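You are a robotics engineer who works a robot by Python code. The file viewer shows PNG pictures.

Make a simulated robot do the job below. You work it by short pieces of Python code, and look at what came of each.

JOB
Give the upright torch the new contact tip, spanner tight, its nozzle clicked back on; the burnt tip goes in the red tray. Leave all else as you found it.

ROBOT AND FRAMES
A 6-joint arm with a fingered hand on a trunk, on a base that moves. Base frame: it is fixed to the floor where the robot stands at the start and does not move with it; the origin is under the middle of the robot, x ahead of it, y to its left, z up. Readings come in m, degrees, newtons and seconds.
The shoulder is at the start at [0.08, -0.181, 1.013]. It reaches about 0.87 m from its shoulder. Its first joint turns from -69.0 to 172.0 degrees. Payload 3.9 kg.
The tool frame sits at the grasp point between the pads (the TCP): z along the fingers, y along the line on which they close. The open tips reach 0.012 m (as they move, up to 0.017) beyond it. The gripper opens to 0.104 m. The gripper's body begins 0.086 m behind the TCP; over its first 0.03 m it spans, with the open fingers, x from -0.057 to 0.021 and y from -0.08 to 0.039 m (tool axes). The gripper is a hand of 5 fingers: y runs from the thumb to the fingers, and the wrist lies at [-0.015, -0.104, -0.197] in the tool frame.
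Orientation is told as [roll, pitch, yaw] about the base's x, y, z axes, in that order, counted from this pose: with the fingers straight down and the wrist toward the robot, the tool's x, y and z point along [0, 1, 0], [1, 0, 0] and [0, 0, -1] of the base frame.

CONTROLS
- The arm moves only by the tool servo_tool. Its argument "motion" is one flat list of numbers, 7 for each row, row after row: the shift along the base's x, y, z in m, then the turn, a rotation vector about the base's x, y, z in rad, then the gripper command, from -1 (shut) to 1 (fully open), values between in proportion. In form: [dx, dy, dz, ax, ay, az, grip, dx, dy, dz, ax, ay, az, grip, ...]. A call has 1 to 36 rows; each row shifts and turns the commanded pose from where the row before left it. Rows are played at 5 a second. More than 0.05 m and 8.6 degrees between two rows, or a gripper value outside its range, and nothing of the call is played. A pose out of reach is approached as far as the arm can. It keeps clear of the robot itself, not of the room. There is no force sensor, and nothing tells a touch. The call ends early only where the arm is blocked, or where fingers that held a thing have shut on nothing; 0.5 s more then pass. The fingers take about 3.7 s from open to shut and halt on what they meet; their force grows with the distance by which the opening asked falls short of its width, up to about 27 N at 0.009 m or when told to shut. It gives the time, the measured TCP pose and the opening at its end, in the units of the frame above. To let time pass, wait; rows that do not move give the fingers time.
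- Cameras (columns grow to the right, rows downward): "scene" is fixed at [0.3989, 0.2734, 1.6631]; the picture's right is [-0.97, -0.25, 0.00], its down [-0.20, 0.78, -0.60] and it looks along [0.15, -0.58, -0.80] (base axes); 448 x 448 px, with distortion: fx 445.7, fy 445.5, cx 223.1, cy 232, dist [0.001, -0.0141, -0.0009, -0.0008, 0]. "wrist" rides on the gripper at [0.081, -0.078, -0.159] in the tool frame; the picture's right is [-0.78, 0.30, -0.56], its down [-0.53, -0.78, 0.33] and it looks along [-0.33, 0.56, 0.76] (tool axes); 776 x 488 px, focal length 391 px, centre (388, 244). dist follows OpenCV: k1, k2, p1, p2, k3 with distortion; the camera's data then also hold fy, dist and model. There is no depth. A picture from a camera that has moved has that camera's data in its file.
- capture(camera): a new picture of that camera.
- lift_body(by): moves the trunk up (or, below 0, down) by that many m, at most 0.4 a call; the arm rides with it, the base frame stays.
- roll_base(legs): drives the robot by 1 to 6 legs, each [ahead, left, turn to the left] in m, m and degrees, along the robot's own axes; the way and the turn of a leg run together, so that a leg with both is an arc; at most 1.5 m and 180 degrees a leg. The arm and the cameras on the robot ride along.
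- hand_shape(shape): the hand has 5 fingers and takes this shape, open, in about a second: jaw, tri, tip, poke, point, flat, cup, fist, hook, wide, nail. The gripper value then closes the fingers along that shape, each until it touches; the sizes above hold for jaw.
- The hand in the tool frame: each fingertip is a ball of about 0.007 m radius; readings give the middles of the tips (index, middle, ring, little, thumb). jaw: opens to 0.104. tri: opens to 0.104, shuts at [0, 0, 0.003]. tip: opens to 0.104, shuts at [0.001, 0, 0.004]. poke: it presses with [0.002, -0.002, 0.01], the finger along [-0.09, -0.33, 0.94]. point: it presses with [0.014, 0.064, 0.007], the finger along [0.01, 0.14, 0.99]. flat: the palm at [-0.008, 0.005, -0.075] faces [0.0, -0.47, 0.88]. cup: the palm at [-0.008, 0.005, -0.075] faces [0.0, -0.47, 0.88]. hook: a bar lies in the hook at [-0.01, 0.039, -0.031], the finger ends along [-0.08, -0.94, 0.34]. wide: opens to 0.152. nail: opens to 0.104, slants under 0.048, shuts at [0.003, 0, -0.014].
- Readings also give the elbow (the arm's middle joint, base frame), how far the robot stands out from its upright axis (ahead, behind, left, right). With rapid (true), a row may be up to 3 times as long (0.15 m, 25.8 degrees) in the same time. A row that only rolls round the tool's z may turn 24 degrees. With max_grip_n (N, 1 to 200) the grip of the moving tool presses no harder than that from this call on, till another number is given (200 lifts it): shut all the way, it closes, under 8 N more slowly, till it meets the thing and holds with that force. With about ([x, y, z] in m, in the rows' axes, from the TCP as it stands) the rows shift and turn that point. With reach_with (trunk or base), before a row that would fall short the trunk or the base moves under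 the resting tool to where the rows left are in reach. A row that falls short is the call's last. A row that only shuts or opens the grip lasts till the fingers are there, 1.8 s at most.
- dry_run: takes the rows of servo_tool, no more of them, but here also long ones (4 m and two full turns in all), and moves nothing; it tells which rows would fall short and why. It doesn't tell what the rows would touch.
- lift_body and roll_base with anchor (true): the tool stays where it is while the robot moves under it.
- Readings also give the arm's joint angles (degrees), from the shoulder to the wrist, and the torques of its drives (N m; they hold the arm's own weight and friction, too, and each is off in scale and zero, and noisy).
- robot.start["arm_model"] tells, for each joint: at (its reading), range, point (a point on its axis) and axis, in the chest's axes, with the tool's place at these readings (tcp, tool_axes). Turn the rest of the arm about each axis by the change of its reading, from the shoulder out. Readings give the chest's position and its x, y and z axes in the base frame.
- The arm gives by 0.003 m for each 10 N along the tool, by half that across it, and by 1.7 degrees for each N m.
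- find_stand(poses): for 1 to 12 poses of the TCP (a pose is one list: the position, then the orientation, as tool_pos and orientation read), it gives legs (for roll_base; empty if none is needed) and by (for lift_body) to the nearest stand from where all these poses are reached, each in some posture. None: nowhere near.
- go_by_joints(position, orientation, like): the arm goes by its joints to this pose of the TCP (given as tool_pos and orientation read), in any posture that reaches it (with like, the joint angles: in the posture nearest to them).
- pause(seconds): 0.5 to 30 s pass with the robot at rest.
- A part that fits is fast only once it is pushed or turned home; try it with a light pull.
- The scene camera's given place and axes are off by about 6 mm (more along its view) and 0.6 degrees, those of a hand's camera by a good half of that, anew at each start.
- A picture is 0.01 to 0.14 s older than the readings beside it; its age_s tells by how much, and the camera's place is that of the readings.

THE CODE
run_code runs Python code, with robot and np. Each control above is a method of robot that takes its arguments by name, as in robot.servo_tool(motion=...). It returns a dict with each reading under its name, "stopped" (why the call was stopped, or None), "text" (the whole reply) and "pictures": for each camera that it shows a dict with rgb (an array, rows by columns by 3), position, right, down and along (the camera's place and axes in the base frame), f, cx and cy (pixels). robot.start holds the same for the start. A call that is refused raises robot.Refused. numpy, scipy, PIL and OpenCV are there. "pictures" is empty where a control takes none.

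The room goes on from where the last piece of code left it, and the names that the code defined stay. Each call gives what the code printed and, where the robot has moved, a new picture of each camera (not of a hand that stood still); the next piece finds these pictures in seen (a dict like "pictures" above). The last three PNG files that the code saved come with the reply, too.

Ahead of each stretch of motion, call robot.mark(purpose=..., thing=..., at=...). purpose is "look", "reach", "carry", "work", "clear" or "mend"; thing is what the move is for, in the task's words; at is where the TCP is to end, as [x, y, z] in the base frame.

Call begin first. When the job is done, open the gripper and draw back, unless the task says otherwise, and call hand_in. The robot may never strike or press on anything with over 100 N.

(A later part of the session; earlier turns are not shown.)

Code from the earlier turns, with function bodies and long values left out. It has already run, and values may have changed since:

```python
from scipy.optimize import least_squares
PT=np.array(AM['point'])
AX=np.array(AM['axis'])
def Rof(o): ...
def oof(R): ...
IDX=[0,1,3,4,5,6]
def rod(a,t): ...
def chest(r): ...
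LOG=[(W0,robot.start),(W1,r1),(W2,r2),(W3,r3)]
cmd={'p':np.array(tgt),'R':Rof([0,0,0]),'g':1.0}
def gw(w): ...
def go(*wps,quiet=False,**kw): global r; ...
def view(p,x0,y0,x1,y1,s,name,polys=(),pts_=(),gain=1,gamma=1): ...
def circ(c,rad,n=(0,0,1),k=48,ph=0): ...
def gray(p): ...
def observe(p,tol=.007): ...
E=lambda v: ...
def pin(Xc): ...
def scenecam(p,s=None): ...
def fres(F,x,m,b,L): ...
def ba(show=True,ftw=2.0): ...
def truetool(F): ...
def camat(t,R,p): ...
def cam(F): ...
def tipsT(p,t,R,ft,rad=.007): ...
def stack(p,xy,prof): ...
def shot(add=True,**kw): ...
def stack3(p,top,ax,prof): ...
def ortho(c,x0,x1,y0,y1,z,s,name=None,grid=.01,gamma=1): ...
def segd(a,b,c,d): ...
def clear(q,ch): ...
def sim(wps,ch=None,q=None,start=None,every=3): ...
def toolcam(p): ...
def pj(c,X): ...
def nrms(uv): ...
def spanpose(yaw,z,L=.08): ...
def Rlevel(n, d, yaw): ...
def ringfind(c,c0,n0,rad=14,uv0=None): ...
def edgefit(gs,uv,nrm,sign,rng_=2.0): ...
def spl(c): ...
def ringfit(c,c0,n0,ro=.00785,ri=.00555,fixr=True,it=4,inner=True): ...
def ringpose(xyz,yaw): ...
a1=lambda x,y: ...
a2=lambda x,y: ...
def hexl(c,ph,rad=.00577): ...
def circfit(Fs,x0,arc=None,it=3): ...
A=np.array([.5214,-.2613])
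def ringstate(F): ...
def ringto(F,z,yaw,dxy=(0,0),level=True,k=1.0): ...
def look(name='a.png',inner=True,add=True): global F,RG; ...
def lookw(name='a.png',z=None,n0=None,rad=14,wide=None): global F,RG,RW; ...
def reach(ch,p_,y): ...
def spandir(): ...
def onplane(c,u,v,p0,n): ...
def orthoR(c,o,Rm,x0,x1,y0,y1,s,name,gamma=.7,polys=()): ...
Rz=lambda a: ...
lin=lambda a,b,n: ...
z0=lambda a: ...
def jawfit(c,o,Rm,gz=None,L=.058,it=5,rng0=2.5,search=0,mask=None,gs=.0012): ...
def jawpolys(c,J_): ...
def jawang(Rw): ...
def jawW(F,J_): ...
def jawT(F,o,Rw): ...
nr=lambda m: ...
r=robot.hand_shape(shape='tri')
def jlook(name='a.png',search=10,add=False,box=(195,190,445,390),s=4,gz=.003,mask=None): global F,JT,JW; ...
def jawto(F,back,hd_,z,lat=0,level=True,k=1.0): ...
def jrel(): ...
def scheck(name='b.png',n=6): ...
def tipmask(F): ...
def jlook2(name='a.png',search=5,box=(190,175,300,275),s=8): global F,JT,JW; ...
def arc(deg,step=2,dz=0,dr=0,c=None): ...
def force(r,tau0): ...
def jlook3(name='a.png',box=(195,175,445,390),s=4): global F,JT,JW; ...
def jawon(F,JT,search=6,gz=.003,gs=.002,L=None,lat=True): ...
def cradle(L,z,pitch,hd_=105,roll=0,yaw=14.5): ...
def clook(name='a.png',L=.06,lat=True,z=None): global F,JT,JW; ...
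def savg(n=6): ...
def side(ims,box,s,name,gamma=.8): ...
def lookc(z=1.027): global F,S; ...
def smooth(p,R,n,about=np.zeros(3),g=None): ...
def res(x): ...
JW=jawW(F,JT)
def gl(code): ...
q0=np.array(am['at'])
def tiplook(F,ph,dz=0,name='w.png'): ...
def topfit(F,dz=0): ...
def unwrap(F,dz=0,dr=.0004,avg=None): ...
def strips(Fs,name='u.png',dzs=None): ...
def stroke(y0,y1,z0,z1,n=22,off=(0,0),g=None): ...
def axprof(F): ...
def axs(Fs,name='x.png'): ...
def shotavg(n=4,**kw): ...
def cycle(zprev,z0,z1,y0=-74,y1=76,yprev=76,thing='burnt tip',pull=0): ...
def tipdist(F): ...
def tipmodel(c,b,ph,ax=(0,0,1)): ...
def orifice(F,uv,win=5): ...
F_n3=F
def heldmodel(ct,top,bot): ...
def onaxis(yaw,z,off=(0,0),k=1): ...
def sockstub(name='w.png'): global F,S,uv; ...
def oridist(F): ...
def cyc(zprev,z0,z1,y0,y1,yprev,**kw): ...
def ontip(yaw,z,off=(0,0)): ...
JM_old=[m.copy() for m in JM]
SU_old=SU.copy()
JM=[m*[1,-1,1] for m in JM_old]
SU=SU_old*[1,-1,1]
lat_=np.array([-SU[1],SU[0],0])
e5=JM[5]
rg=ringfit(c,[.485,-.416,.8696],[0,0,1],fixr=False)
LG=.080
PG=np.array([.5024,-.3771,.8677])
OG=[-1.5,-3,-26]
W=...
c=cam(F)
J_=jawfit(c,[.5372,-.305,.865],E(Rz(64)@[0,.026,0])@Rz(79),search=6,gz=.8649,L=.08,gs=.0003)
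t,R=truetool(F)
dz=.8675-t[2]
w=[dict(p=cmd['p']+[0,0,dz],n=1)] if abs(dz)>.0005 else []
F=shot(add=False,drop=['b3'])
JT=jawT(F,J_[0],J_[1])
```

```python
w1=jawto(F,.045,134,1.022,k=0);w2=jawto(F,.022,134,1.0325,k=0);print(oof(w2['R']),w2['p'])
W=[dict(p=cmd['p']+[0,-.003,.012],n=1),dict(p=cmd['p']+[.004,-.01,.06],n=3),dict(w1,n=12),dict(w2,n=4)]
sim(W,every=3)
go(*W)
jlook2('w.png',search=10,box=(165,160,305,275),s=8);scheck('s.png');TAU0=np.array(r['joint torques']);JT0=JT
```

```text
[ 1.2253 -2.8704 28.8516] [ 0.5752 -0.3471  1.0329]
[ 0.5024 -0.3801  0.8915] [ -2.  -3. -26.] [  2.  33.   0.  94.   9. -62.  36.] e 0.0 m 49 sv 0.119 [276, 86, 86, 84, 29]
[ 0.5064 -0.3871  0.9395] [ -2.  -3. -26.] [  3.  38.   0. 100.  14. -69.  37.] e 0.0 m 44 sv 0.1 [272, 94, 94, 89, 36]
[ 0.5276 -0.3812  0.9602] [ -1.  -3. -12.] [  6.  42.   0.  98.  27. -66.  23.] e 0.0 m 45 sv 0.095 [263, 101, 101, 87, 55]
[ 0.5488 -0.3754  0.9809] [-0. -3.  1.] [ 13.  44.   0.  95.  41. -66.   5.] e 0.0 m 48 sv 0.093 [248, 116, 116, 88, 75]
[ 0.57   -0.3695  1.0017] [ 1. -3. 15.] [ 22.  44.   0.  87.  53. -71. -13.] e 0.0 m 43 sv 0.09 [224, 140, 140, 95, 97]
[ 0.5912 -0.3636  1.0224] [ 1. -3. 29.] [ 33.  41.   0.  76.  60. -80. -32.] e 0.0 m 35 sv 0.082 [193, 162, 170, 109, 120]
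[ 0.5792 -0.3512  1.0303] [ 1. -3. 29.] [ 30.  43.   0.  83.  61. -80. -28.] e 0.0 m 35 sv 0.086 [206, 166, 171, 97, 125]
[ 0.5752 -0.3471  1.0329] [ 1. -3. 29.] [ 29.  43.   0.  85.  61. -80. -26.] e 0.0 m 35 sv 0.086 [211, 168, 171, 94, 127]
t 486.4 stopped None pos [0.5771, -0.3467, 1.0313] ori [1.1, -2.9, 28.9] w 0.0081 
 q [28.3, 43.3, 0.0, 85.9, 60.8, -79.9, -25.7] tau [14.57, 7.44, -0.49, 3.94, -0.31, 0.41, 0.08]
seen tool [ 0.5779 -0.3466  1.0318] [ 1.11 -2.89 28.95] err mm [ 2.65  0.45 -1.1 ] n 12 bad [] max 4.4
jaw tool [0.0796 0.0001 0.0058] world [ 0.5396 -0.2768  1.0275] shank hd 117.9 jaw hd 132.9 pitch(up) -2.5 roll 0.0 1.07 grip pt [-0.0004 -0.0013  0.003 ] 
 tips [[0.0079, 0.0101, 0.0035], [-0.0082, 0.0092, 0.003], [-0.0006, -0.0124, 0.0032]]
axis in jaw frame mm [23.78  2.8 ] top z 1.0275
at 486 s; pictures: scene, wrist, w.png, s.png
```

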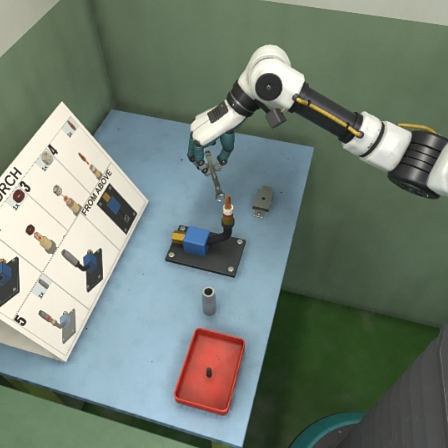

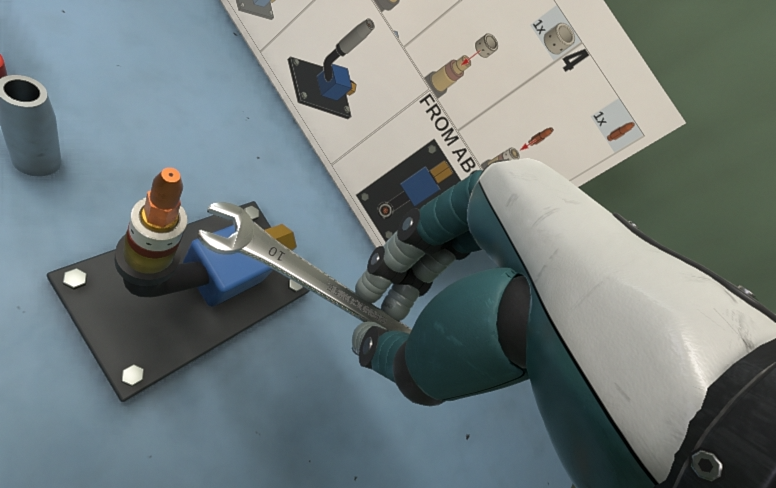

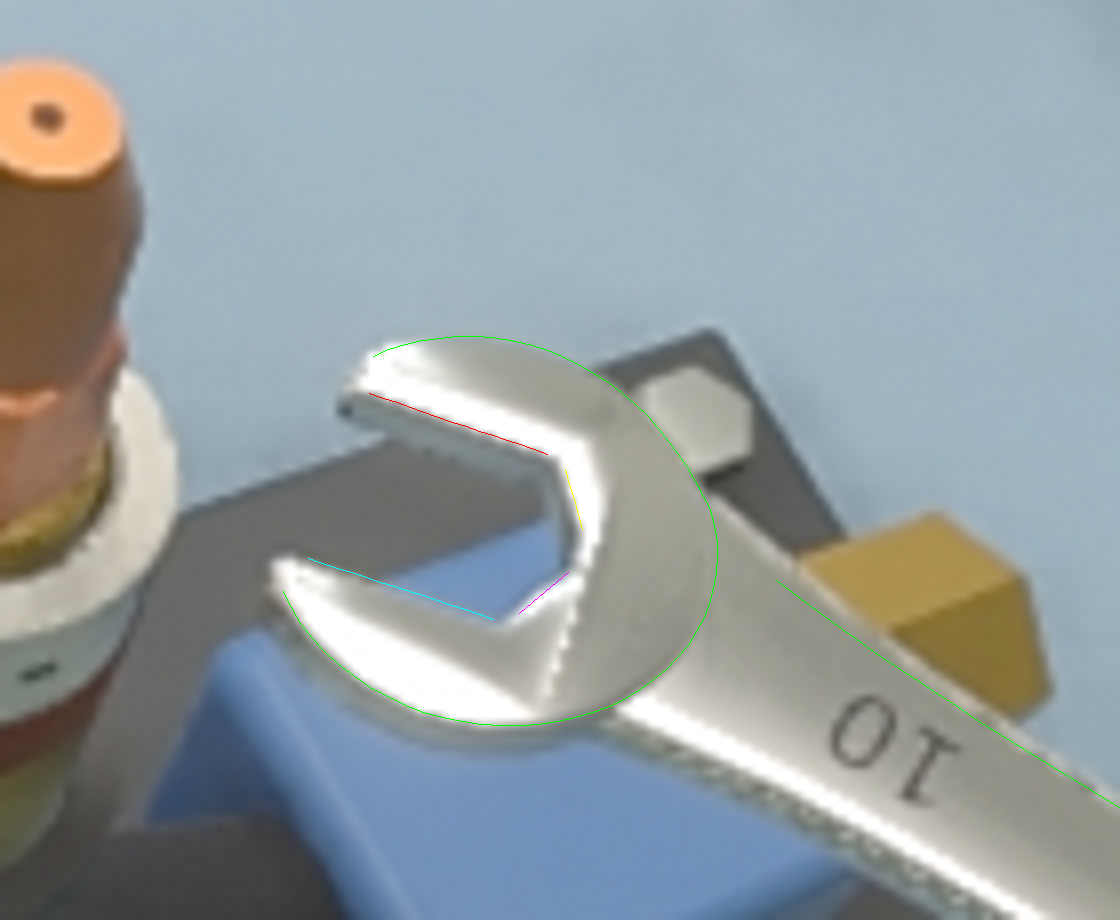

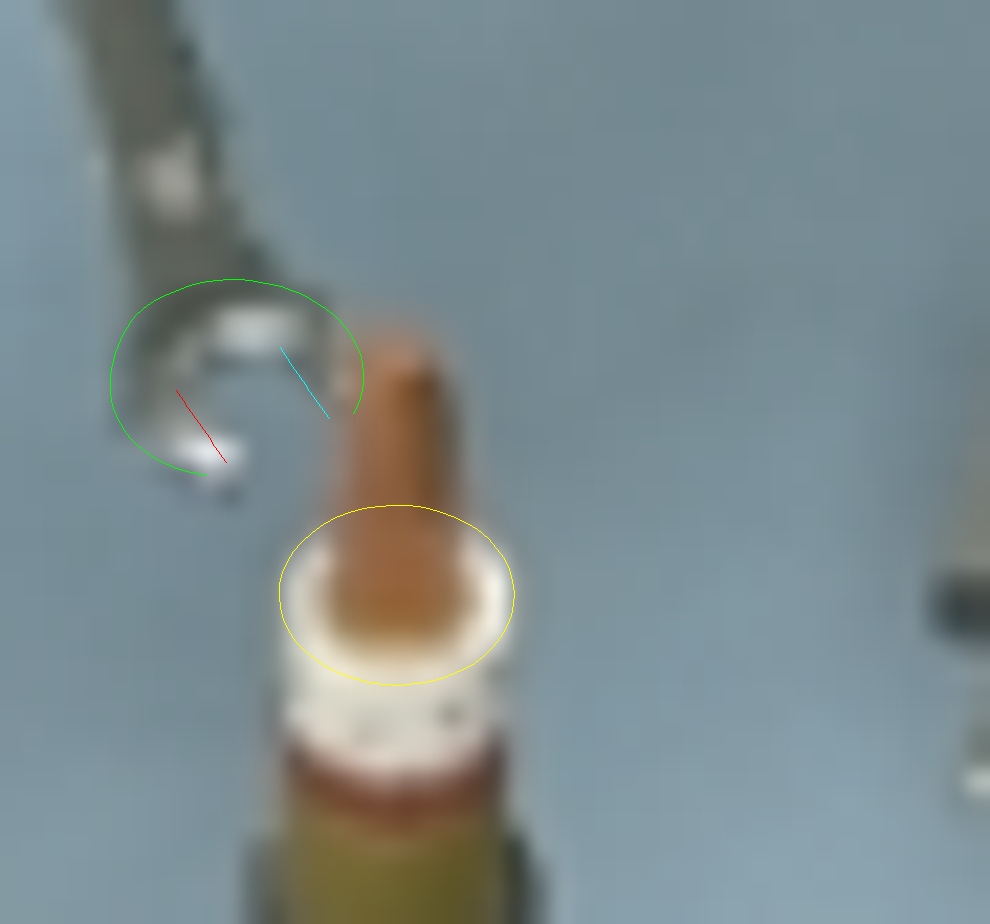

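```python
c=cam(F);view(c,125,160,205,240,12,'a.png',tipmodel(c,np.array([*A,1.0231]),14),gamma=.8)
w=jawto(F,.0135,134,1.0318,level=False)
Rl=E(Rz(119)@[0,-np.radians(1.2),0]);w['p']=w['p']+w['R']@JT[0]-Rl@w['R']@JT[0];w['R']=Rl@w['R'];print(w['p']-cmd['p'],oof(w['R']))
go(dict(w,n=4))
jlook2('w.png',search=5,box=(160,155,290,270),s=8);scheck('s.png');TAU0=np.array(r['joint torques'])
```

```text
[-0.0074  0.0064  0.0026] [ 2.4267 -2.8898 29.8964]
t 487.8 stopped None pos [0.5699, -0.341, 1.0361] ori [2.3, -3.3, 29.8] w 0.0081 
 q [26.9, 44.7, 0.0, 88.1, 63.4, -80.0, -24.5] tau [12.89, 8.31, -0.19, 4.3, -0.43, 0.44, 0.08]
seen tool [ 0.5701 -0.3393  1.0351] [ 2.29 -3.17 29.87] err mm [ 2.32  1.32 -0.4 ] n 13 bad [] max 3.9
jaw tool [0.0795 0.0005 0.0065] world [ 0.5309 -0.2699  1.0319] shank hd 120.2 jaw hd 135.2 pitch(up) -1.7 roll 0.4 1.07 grip pt [-0.0004  0.001   0.0031] 
 tips [[0.0079, 0.0101, 0.0035], [-0.0082, 0.0092, 0.003], [-0.0006, -0.0124, 0.0032]]
axis in jaw frame mm [12.86  0.62] top z 1.0319
at 488 s; pictures: scene, wrist, a.png, w.png, s.png
```

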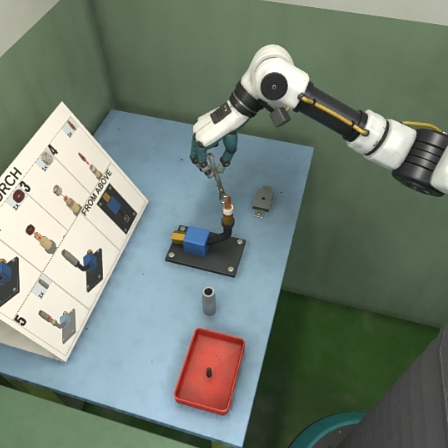

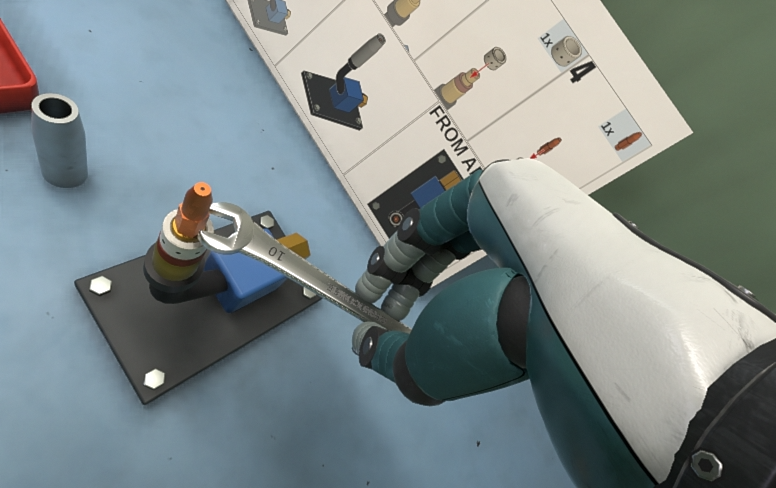

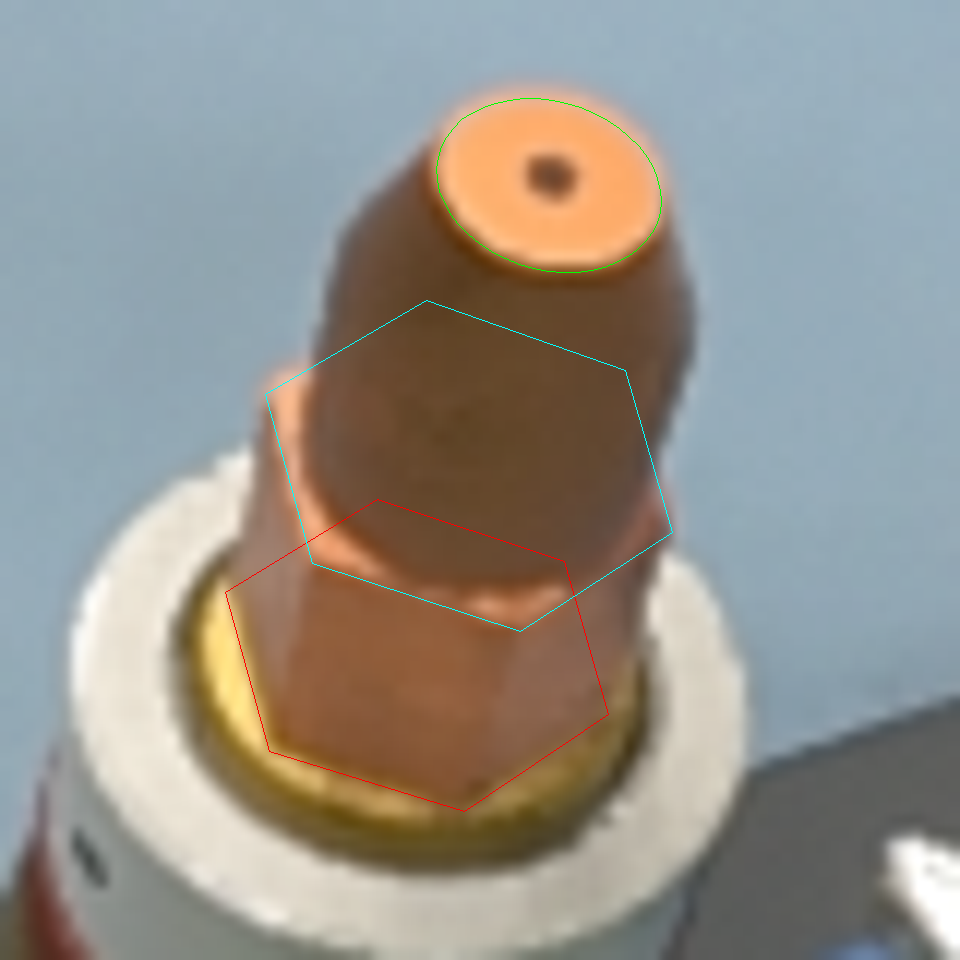

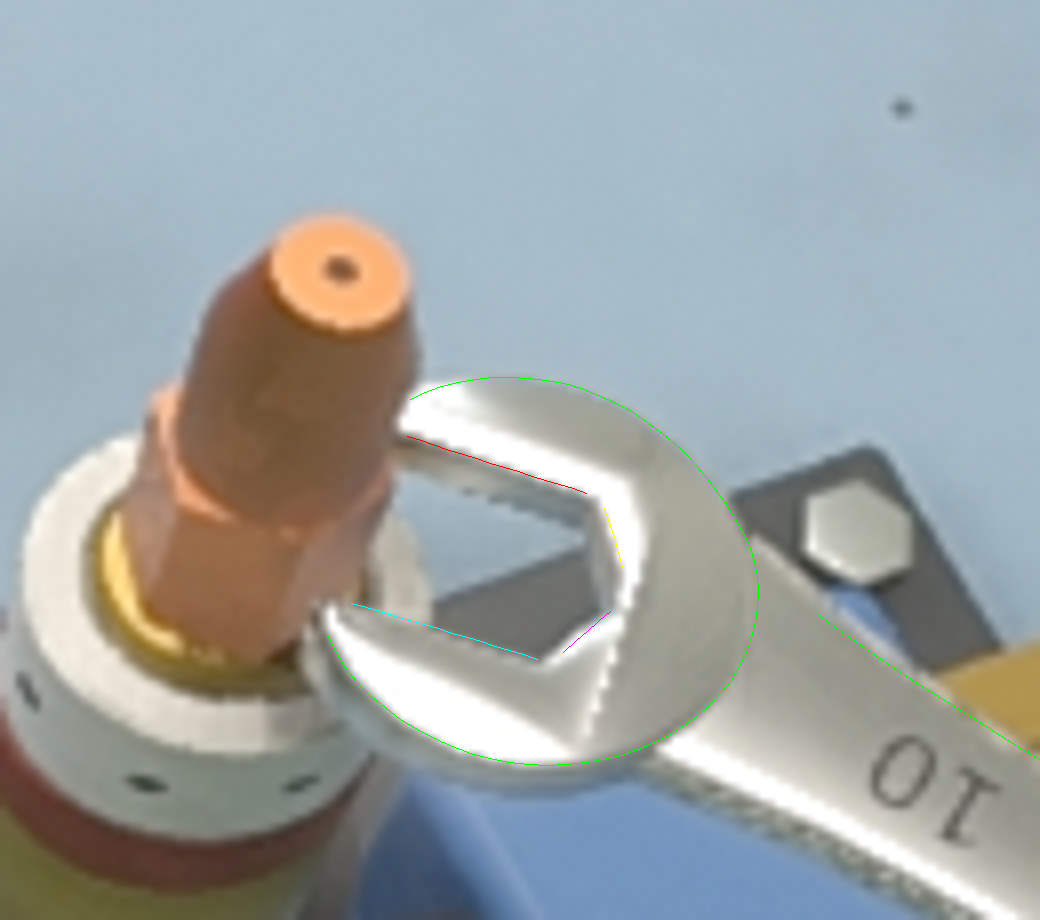

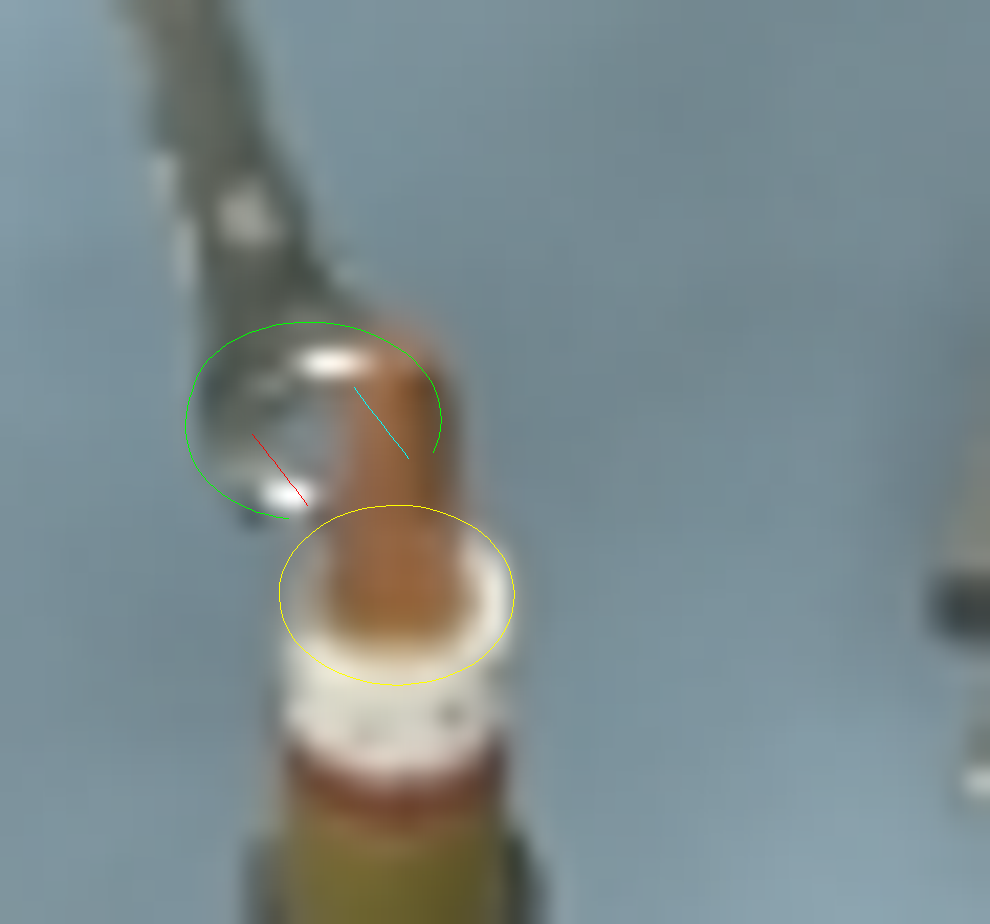

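```python
p=cmd['p']+Rz(135.2)@[.0126,.0003,-.0008]
robot.mark(purpose='work',thing='spanner',at=[float(x) for x in p])
go(dict(p=p,n=7))
jlook2('w.png',search=5,box=(175,165,445,385),s=4.5);scheck('s.png');t,R=truetool(F);print(R.T@force(r,TAU0))
```

```text
t 490.2 stopped None pos [0.5606, -0.3319, 1.0344] ori [2.3, -3.3, 29.8] w 0.0081 
 q [23.9, 45.9, 0.0, 92.1, 64.2, -79.0, -21.8] tau [12.0, 7.64, -0.28, 3.89, -0.02, 0.4, 0.17]
seen tool [ 0.5608 -0.3312  1.0347] [ 2.31 -3.17 29.83] err mm [ 2.17  0.77 -0.05] n 13 bad [] max 3.6
jaw tool [0.079  0.0014 0.006 ] world [ 0.5228 -0.2618  1.032 ] shank hd 118.9 jaw hd 133.9 pitch(up) -1.3 roll 0.1 0.67 grip pt [-0.001   0.0001  0.0031] 
 tips [[0.0079, 0.0101, 0.0035], [-0.0082, 0.0092, 0.003], [-0.0006, -0.0124, 0.0032]]
axis in jaw frame mm [1.33 0.66] top z 1.032
[1.2614 1.0212 1.6112]
at 490 s; pictures: scene, wrist, w.png, s.png
```

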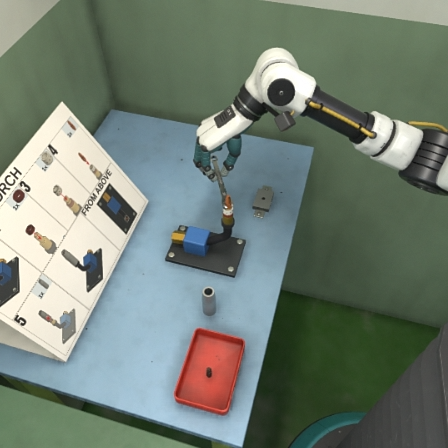

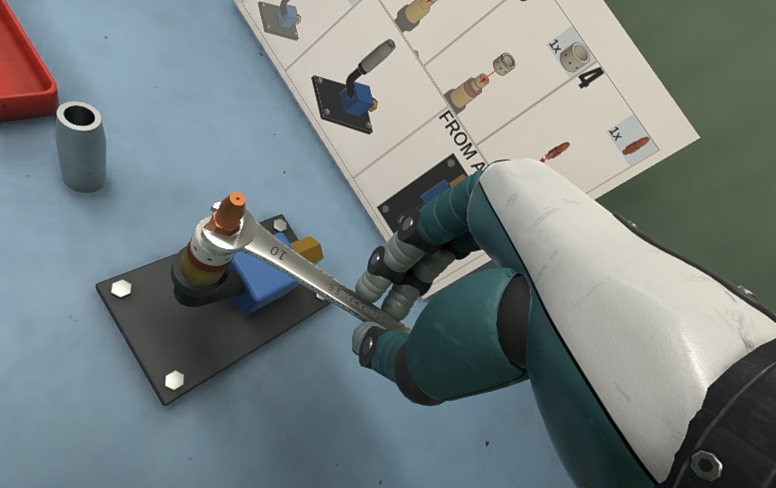

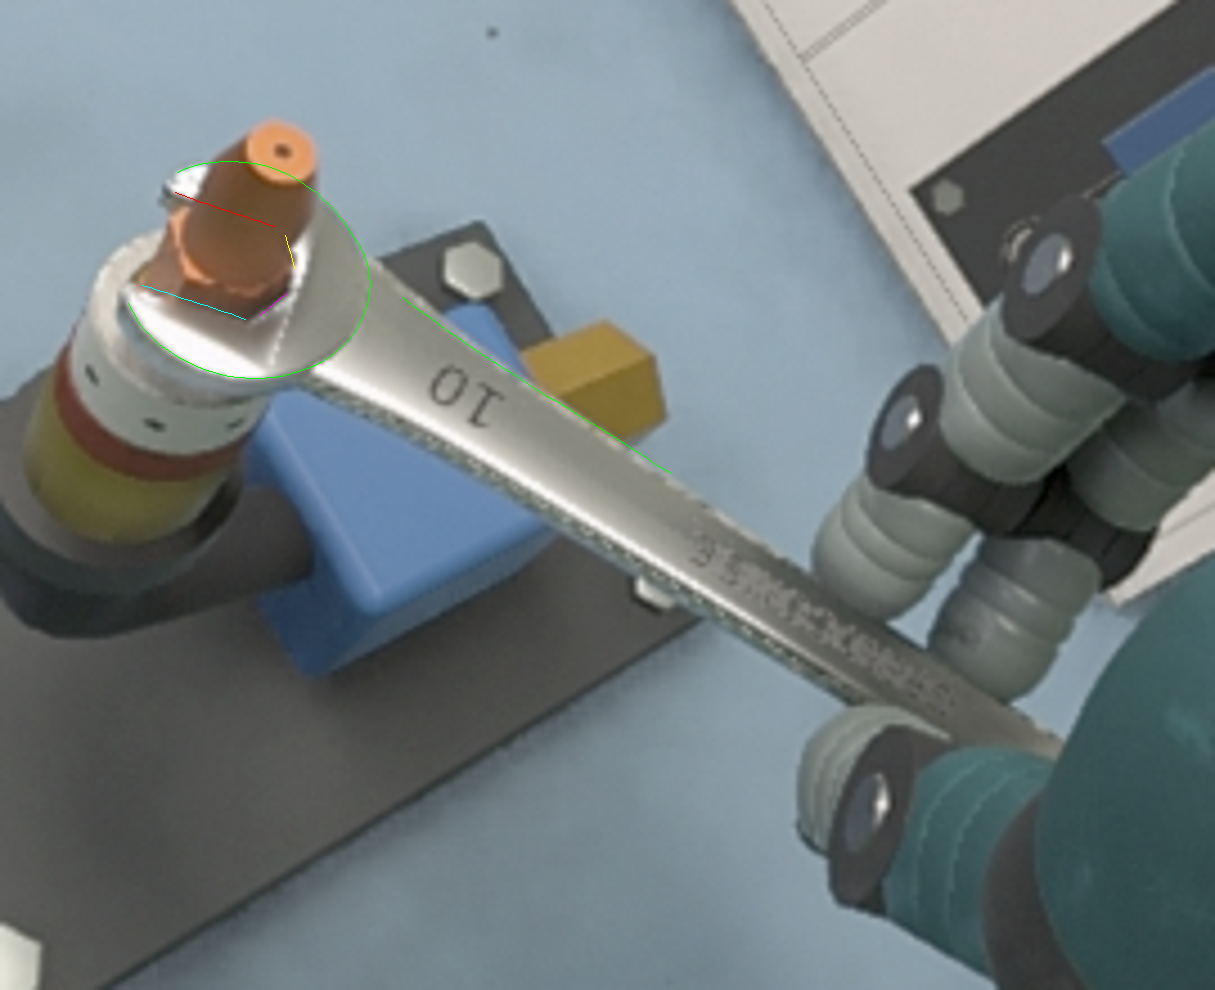

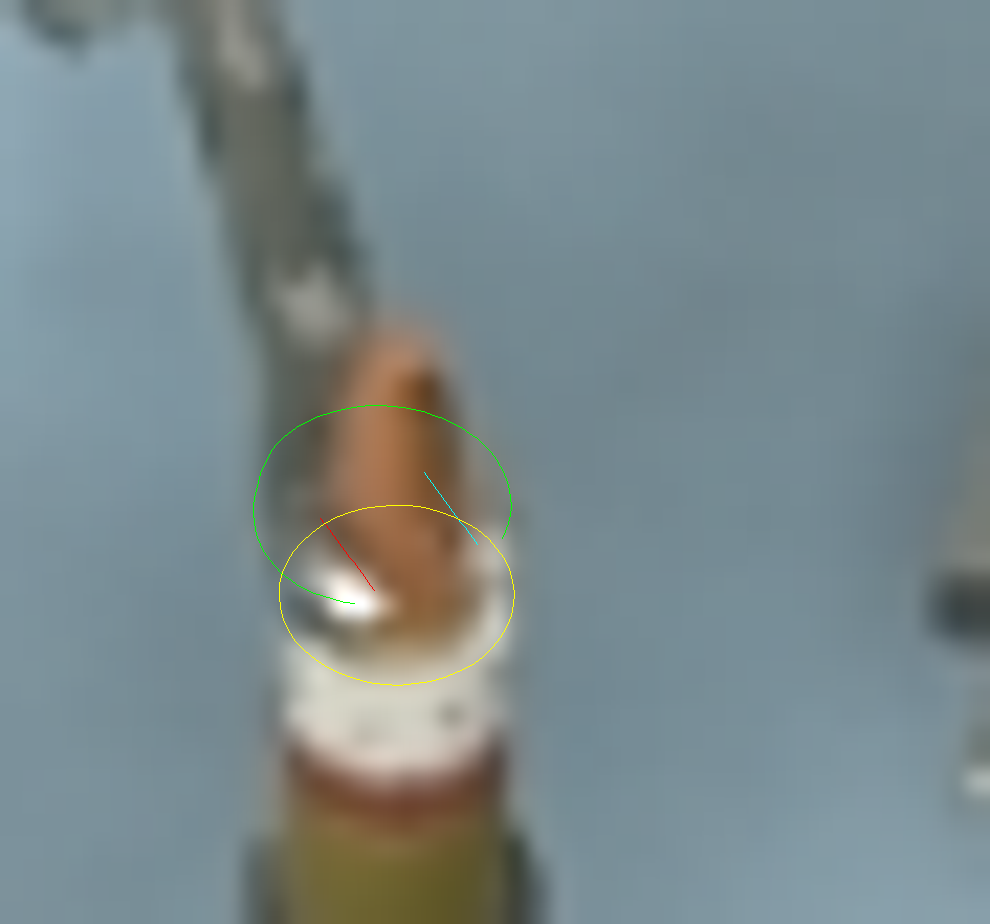

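```python
def gfeat(rr):
    q=np.array(rr['joint angles']);cp,cR=chest(rr);R=np.eye(3);t=np.zeros(3);P=[];Ax=[];Rs=[]
    for i in IDX:
        P.append(R@PT[i]+t);Ax.append(R@AX[i]);Ri=rod(AX[i],np.radians(q[i]-q0[i]));t=R@(PT[i]-Ri@PT[i])+t;R=R@Ri;Rs.append(R)
    up=cR.T@[0,0,1];out=[]
    for a in range(6):
        w=np.cross(up,Ax[a]);f=np.zeros(24)
        for b in range(a,6):f[4*b]=w@(P[b]-P[a]);f[4*b+1:4*b+4]=(w@Rs[b])*.1
        out.append(f)
    return np.array(out)*9.81
RL=[x[1] for x in LOG];GF=np.array([gfeat(x) for x in RL]);TT=np.array([np.array(x['joint torques'])[IDX] for x in RL]);SG=np.array([.5,.5,.4,.15,.1,.05])
so=least_squares(lambda x:np.r_[((GF@x[:24]*(1+x[24:30])+x[30:]-TT)/SG).ravel(),x[:24]*.1,x[24:30]/.06],np.zeros(36),loss='cauchy')
GX=so.x;rs=(GF@GX[:24]*(1+GX[24:30])+GX[30:]-TT);print(len(RL),np.median(np.abs(rs),0)*1.48)
def frc(rr=None):
    rr=rr or r;tau=np.zeros(7);tau[IDX]=gfeat(rr)@GX[:24]*(1+GX[24:30])+GX[30:];return (Rof(rr['orientation']).T@force(rr,tau)).round(1)
for x in RL:
    if 135<x['time']<166 or x['time']>485: print(x['time'],x['orientation'],frc(x))
```

```text
5 [0.1292 0.4312 0.2046 0.032  0.0132 0.0307]
at 490 s; pictures: none, as the robot has not moved
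```

```python
t,R=truetool(F);cmd['p']=t.copy()
def jlook3(name='w.png',box=(175,165,445,385),s=4.5):
    global F,JT,JW
    F=shotavg(2,add=False,drop=['b3']);c=toolcam(F['p'])
    t,R=truetool(F);hd0=np.arctan2(JW[1][1,0],JW[1][0,0])
    d=np.array([*A,0])-(t+R@[.008,(r['fingertips'][0][1]-.0108),0]);hd1=np.arctan2(d[1],d[0])+np.radians(15)
    JT=jawon(F,jawT(F,np.array([*A,JW[0][2]]),E([0,0,hd1-hd0])@JW[1]));JW=jawW(F,JT)
    print('jaw tool',JT[0],jawang(JW[1]),JT[2],'grip pt',JT[0]+JT[1]@(-LG*SU-[0,0,.0022]),'\n tips',[r['fingertips'][i] for i in(0,1,4)],'force(tool)',frc());jrel()
    view(F['p'],*box,s,name,jawpolys(c,JT),gamma=.7)
go(dict(p=cmd['p']+Rz(134)@[.0007,0,0],n=1),quiet=True)
w=arc(-14,2);robot.mark(purpose='work',thing='new tip',at=[float(x) for x in arc(-36)[-1]['p']])
go(*w);jlook3()
```

```text
t 492.3 stopped None pos [0.5442, -0.3382, 1.0364] ori [2.3, -3.3, 16.0] w 0.0068 
 q [14.2, 50.8, 0.0, 102.0, 57.2, -71.2, -1.9] tau [9.44, 8.77, -0.38, 3.57, -0.32, -0.05, 0.17]
seen tool [ 0.5441 -0.3375  1.0352] [ 2.21 -3.35 15.96] err mm [1.8  0.59 0.53] n 11 bad ['b4'] max 1.4
jaw tool [ 0.0783 -0.0007  0.0047] shank hd 107.6 jaw hd 122.6 pitch(up) -1.7 roll 0.8 0.99 grip pt [-0.0016  0.0017  0.0016] 
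 tips [[0.0085, 0.011, 0.0042], [-0.0093, 0.0108, 0.0038], [-0.0007, -0.0111, 0.0028]] force(tool) [ 2.7 -2.   0.9]
axis in jaw frame mm [1.17 0.01] top z 1.0335
at 492 s; pictures: scene, wrist, w.png
```

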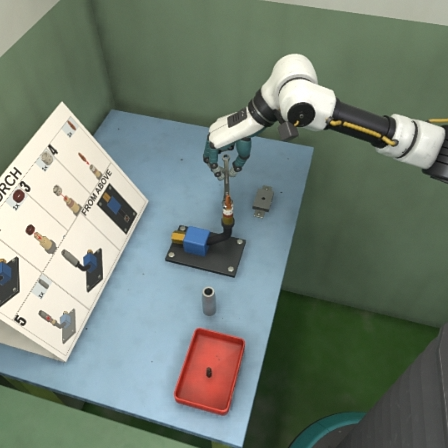

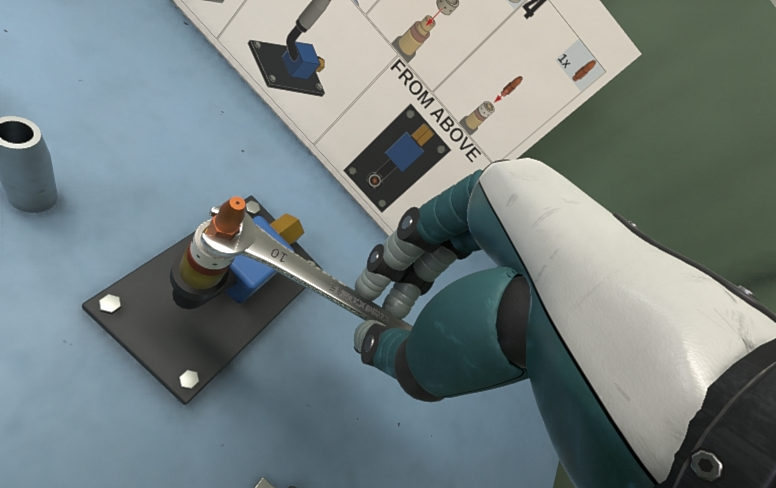

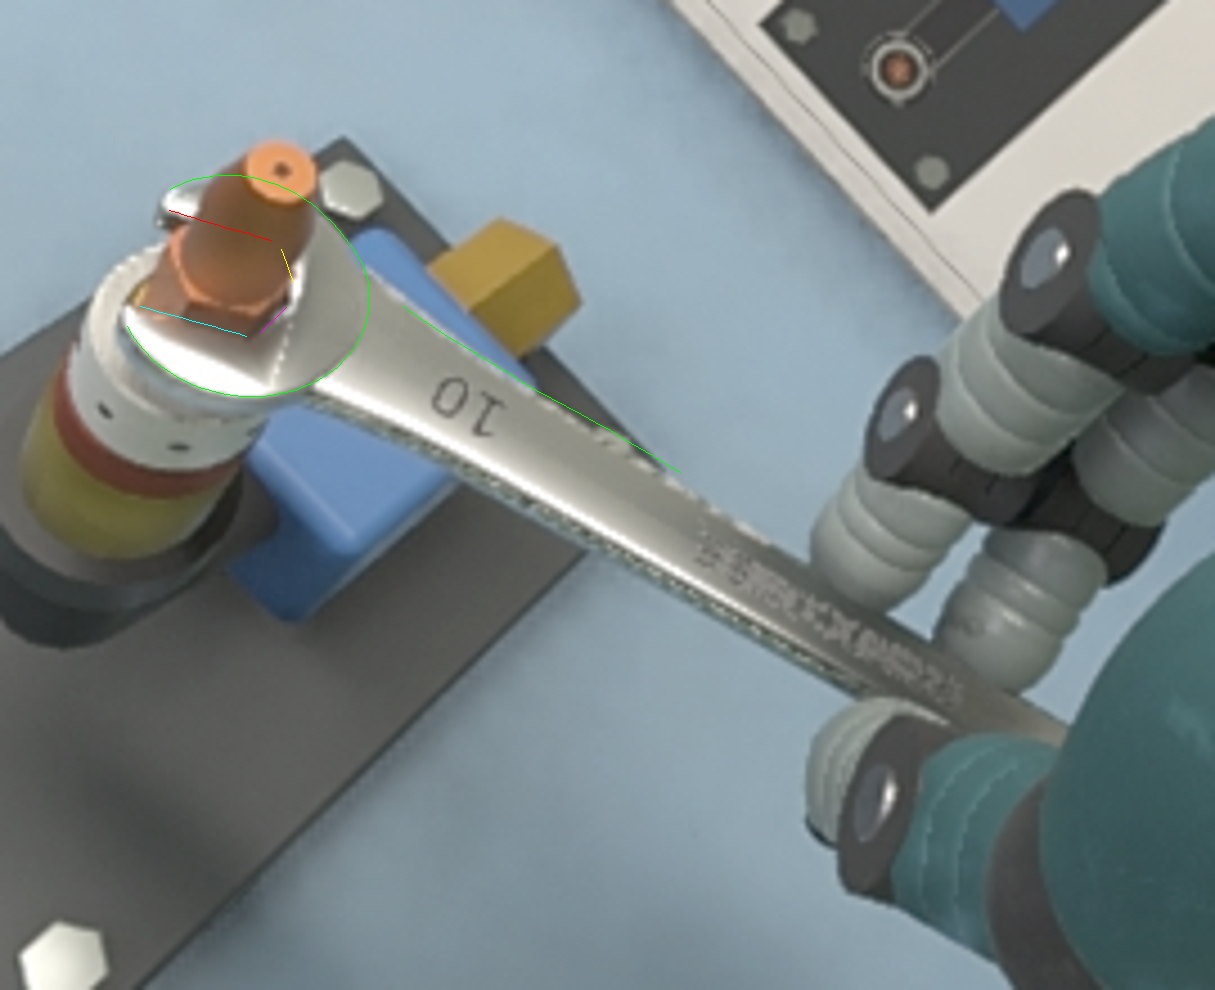

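```python
al={}
for v in list(globals().values()):
    for x in (v if isinstance(v,list) else [v]):
        if isinstance(x,dict) and isinstance(x.get('r'),dict) and 'joint torques' in x['r']: al[x['r']['time']]=x['r']
RL=[al[k] for k in sorted(al)];GF=np.array([gfeat(x) for x in RL]);TT=np.array([np.array(x['joint torques'])[IDX] for x in RL])
so=least_squares(lambda x:np.r_[((GF@x[:24]*(1+x[24:30])+x[30:]-TT)/SG).ravel(),x[:24]*.1,x[24:30]/.06],GX,loss='cauchy')
GX=so.x;rs=(GF@GX[:24]*(1+GX[24:30])+GX[30:]-TT);print(len(RL),np.median(np.abs(rs),0)*1.48,GX[24:])
for x in RL:
    if 135<x['time']<166 or x['time']>485: print(x['time'],x['orientation'],frc(x))
def hexphase(F,ph,name='h.png'):
    c=cam(F);uv=orifice(F,pj(c,np.array([*A,1.0536])),4);d=uv-pj(c,np.array([*A,1.0536]));u0,v0=(pj(c,np.array([*A,1.038]))-35).astype(int)
    view(c,u0,v0,u0+70,v0+70,13,name,[pj(c,hexl([*A,1.0366],x))+d*.9 for x in ph],gamma=.8)
hexphase(F,[14,7])
```

```text
113 [0.6313 0.5899 0.3565 0.1465 0.0929 0.0538] [ 0.4359 -0.0152 -0.0135  0.0175 -0.0007 -0.0005 -0.0881  0.2998  0.3473 -0.134  -0.256   0.1078]
147.6 [0.4, -7.2, -19.2] [-0.3  0.2 -0.5]
148.7 [0.4, -7.4, -18.7] [-0.4  1.   1.3]
150.0 [0.4, -7.3, -18.7] [-0.7  0.5  0.1]
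152.0 [2.5, -6.2, -18.6] [0.3 0.4 0.1]
153.0 [2.7, -6.3, -12.6] [1.4 2.4 0.3]
153.9 [3.2, -6.0, -8.9] [ 0.1  4.5 -0.9]
154.9 [2.8, -6.4, -4.9] [-1.4  8.1 -1. ]
155.9 [3.1, -6.0, -1.7] [-1.7  7.3 -2.2]
157.1 [2.8, -6.2, 4.3] [-0.4  5.  -3.3]
159.5 [2.7, -6.4, 14.2] [0.1 0.2 0.3]
161.6 [0.0, 6.0, 14.2] [ 1.  -0.1  0.5]
164.3 [-0.1, 19.8, 17.4] [ 0.5 -0.5 -0.4]
165.6 [6.1, 19.8, 17.6] [ 0.3 -0.3 -0.3]
486.4 [1.1, -2.9, 28.9] [ 0.4  0.2 -0.2]
487.8 [2.3, -3.3, 29.8] [-0.1  0.   0.2]
490.2 [2.3, -3.3, 29.8] [1.5 0.9 1.2]
492.3 [2.3, -3.3, 16.0] [ 2.1 -2.3  0.9]
at 492 s; pictures: h.png
```

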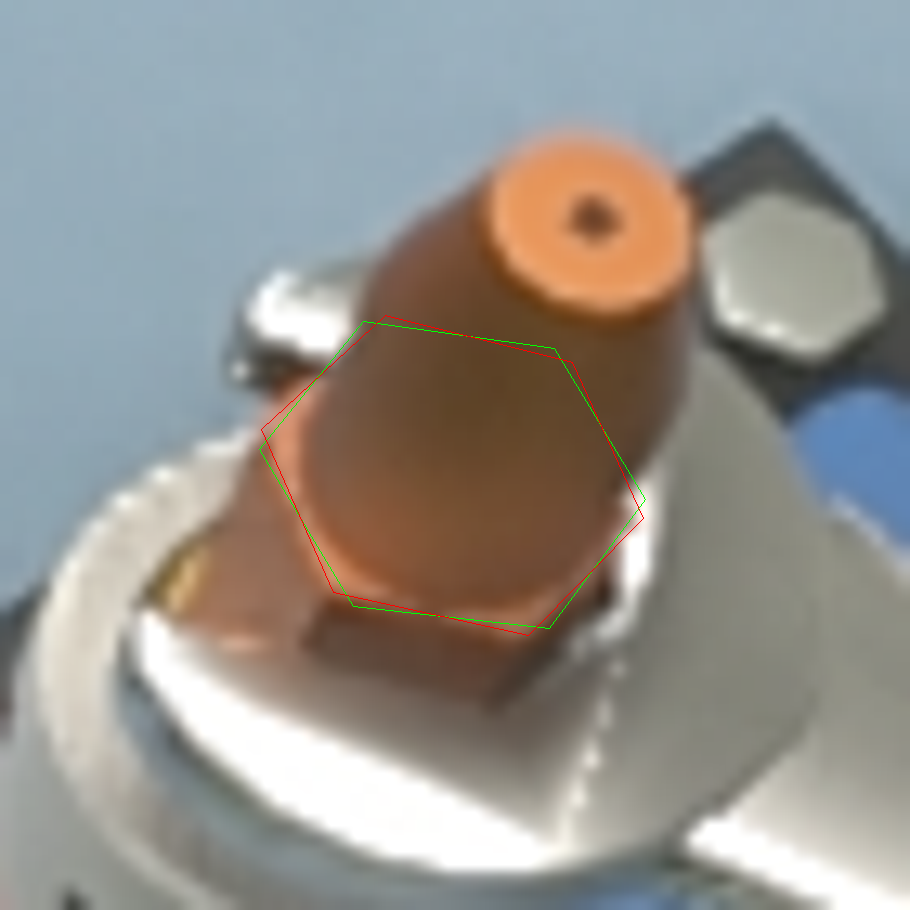

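```python
go(*arc(-10,2,dr=.0005,dz=.0002));jlook3();hexphase(F,[6,-3])
```

```text
t 493.7 stopped None pos [0.5305, -0.3399, 1.0351] ori [2.2, -3.4, 6.0] w 0.0076 
 q [8.0, 53.5, 0.0, 108.1, 49.9, -68.3, 13.5] tau [8.06, 9.04, -0.48, 3.6, -0.15, -0.36, 0.09]
seen tool [ 0.5307 -0.3402  1.0355] [ 2.28 -3.42  6.01] err mm [1.94 0.82 0.64] n 9 bad [] max 1.1
jaw tool [ 0.0785 -0.0008  0.0052] shank hd 97.5 jaw hd 112.5 pitch(up) -2.0 roll 0.7 0.89 grip pt [-0.0014  0.0014  0.0016] 
 tips [[0.0085, 0.011, 0.0042], [-0.0078, 0.0112, 0.0044], [0.0001, -0.0111, 0.0032]] force(tool) [ 2.5 -4.9  0.7]
axis in jaw frame mm [0.93 0.01] top z 1.0334
at 494 s; pictures: scene, wrist, w.png, h.png
```

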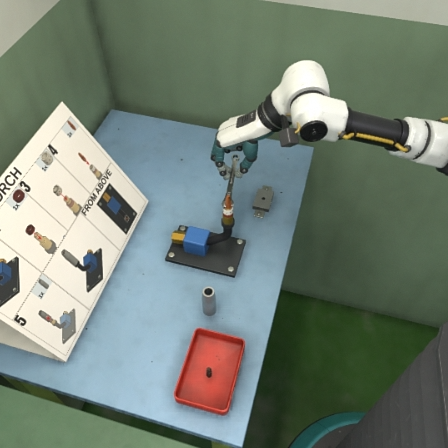

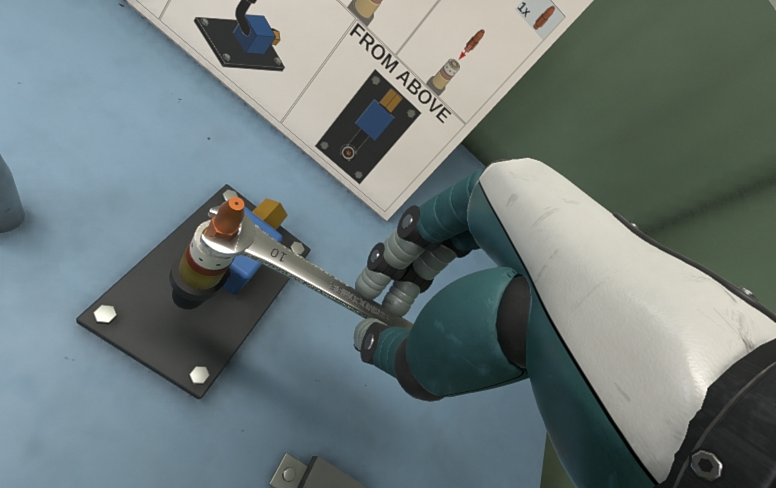

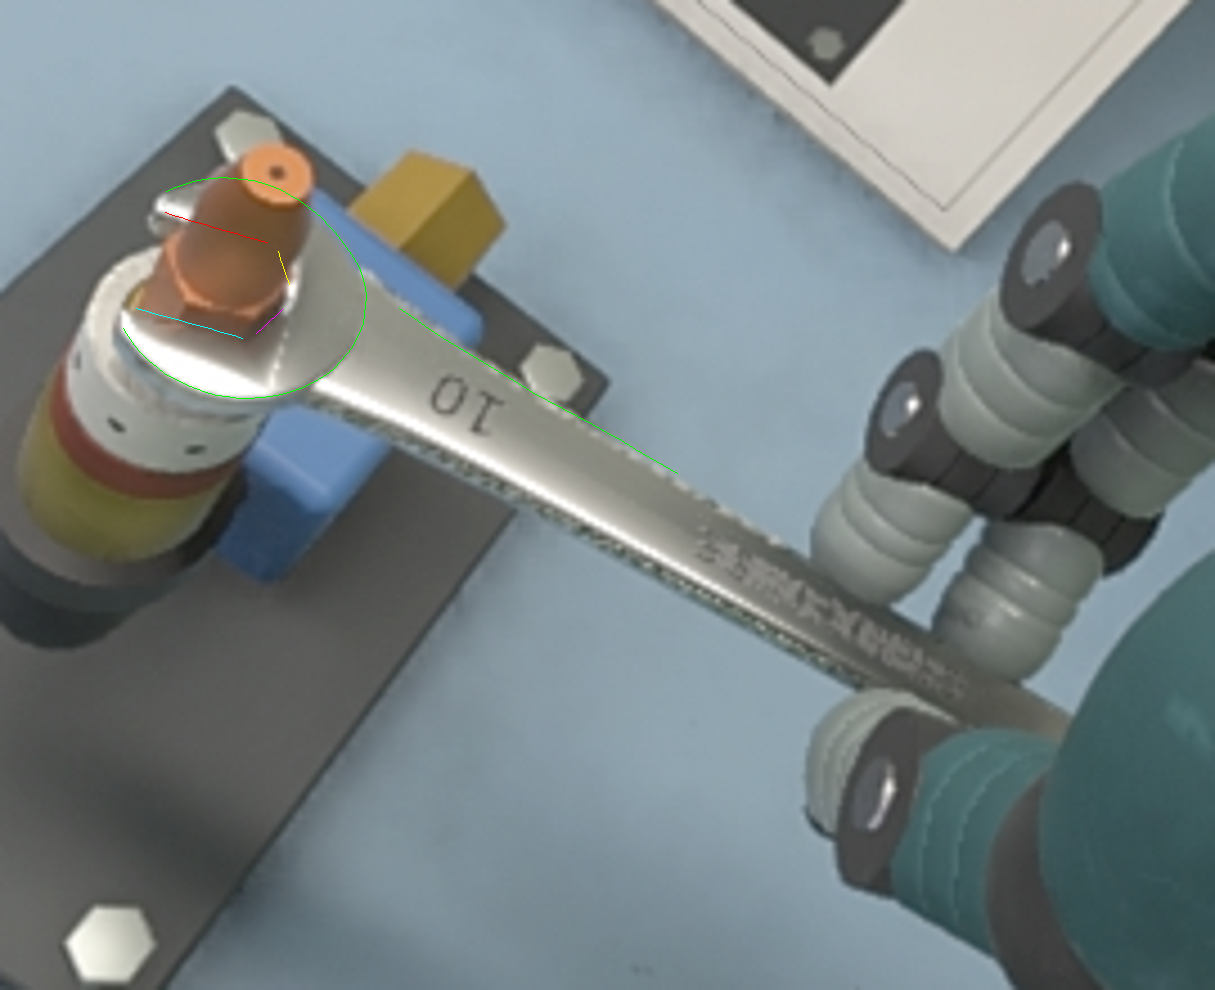

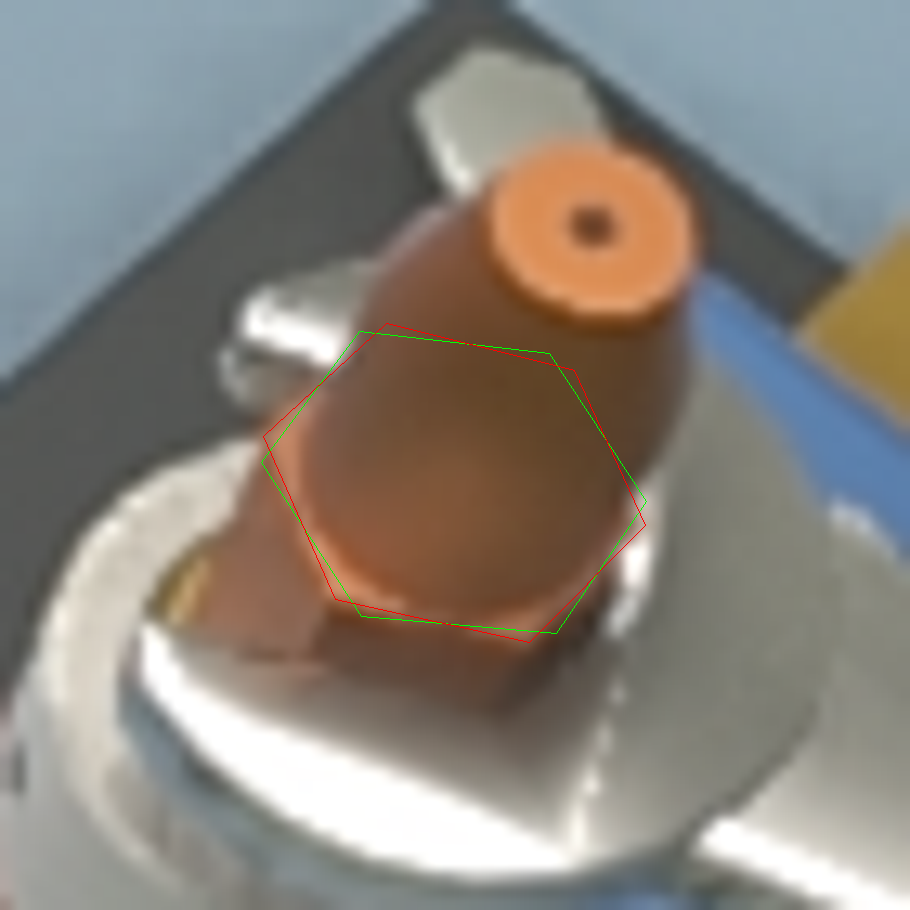

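```python
go(*arc(-10,2,dr=.0005,dz=.0002));jlook3();hexphase(F,[-3,-12])
```

```text
t 495.1 stopped None pos [0.5165, -0.3411, 1.0368] ori [2.3, -3.4, -3.9] w 0.007 
 q [2.9, 55.0, 0.0, 113.3, 41.4, -68.6, 28.4] tau [6.96, 8.02, -0.38, 3.42, -0.26, -0.63, -0.03]
seen tool [ 0.516  -0.3413  1.0358] [ 2.32 -3.42 -3.82] err mm [1.24 0.3  0.73] n 7 bad [] max 1.0
jaw tool [0.0793 0.0001 0.0056] shank hd 87.6 jaw hd 102.6 pitch(up) -1.2 roll 0.7 0.8 grip pt [-0.0007  0.0021  0.0031] 
 tips [[0.01, 0.0116, 0.0052], [-0.0079, 0.0117, 0.0034], [0.0007, -0.01, 0.0027]] force(tool) [ 1.2 -6.1  1.7]
axis in jaw frame mm [ 0.83 -0.01] top z 1.0334
at 495 s; pictures: scene, wrist, w.png, h.png
```

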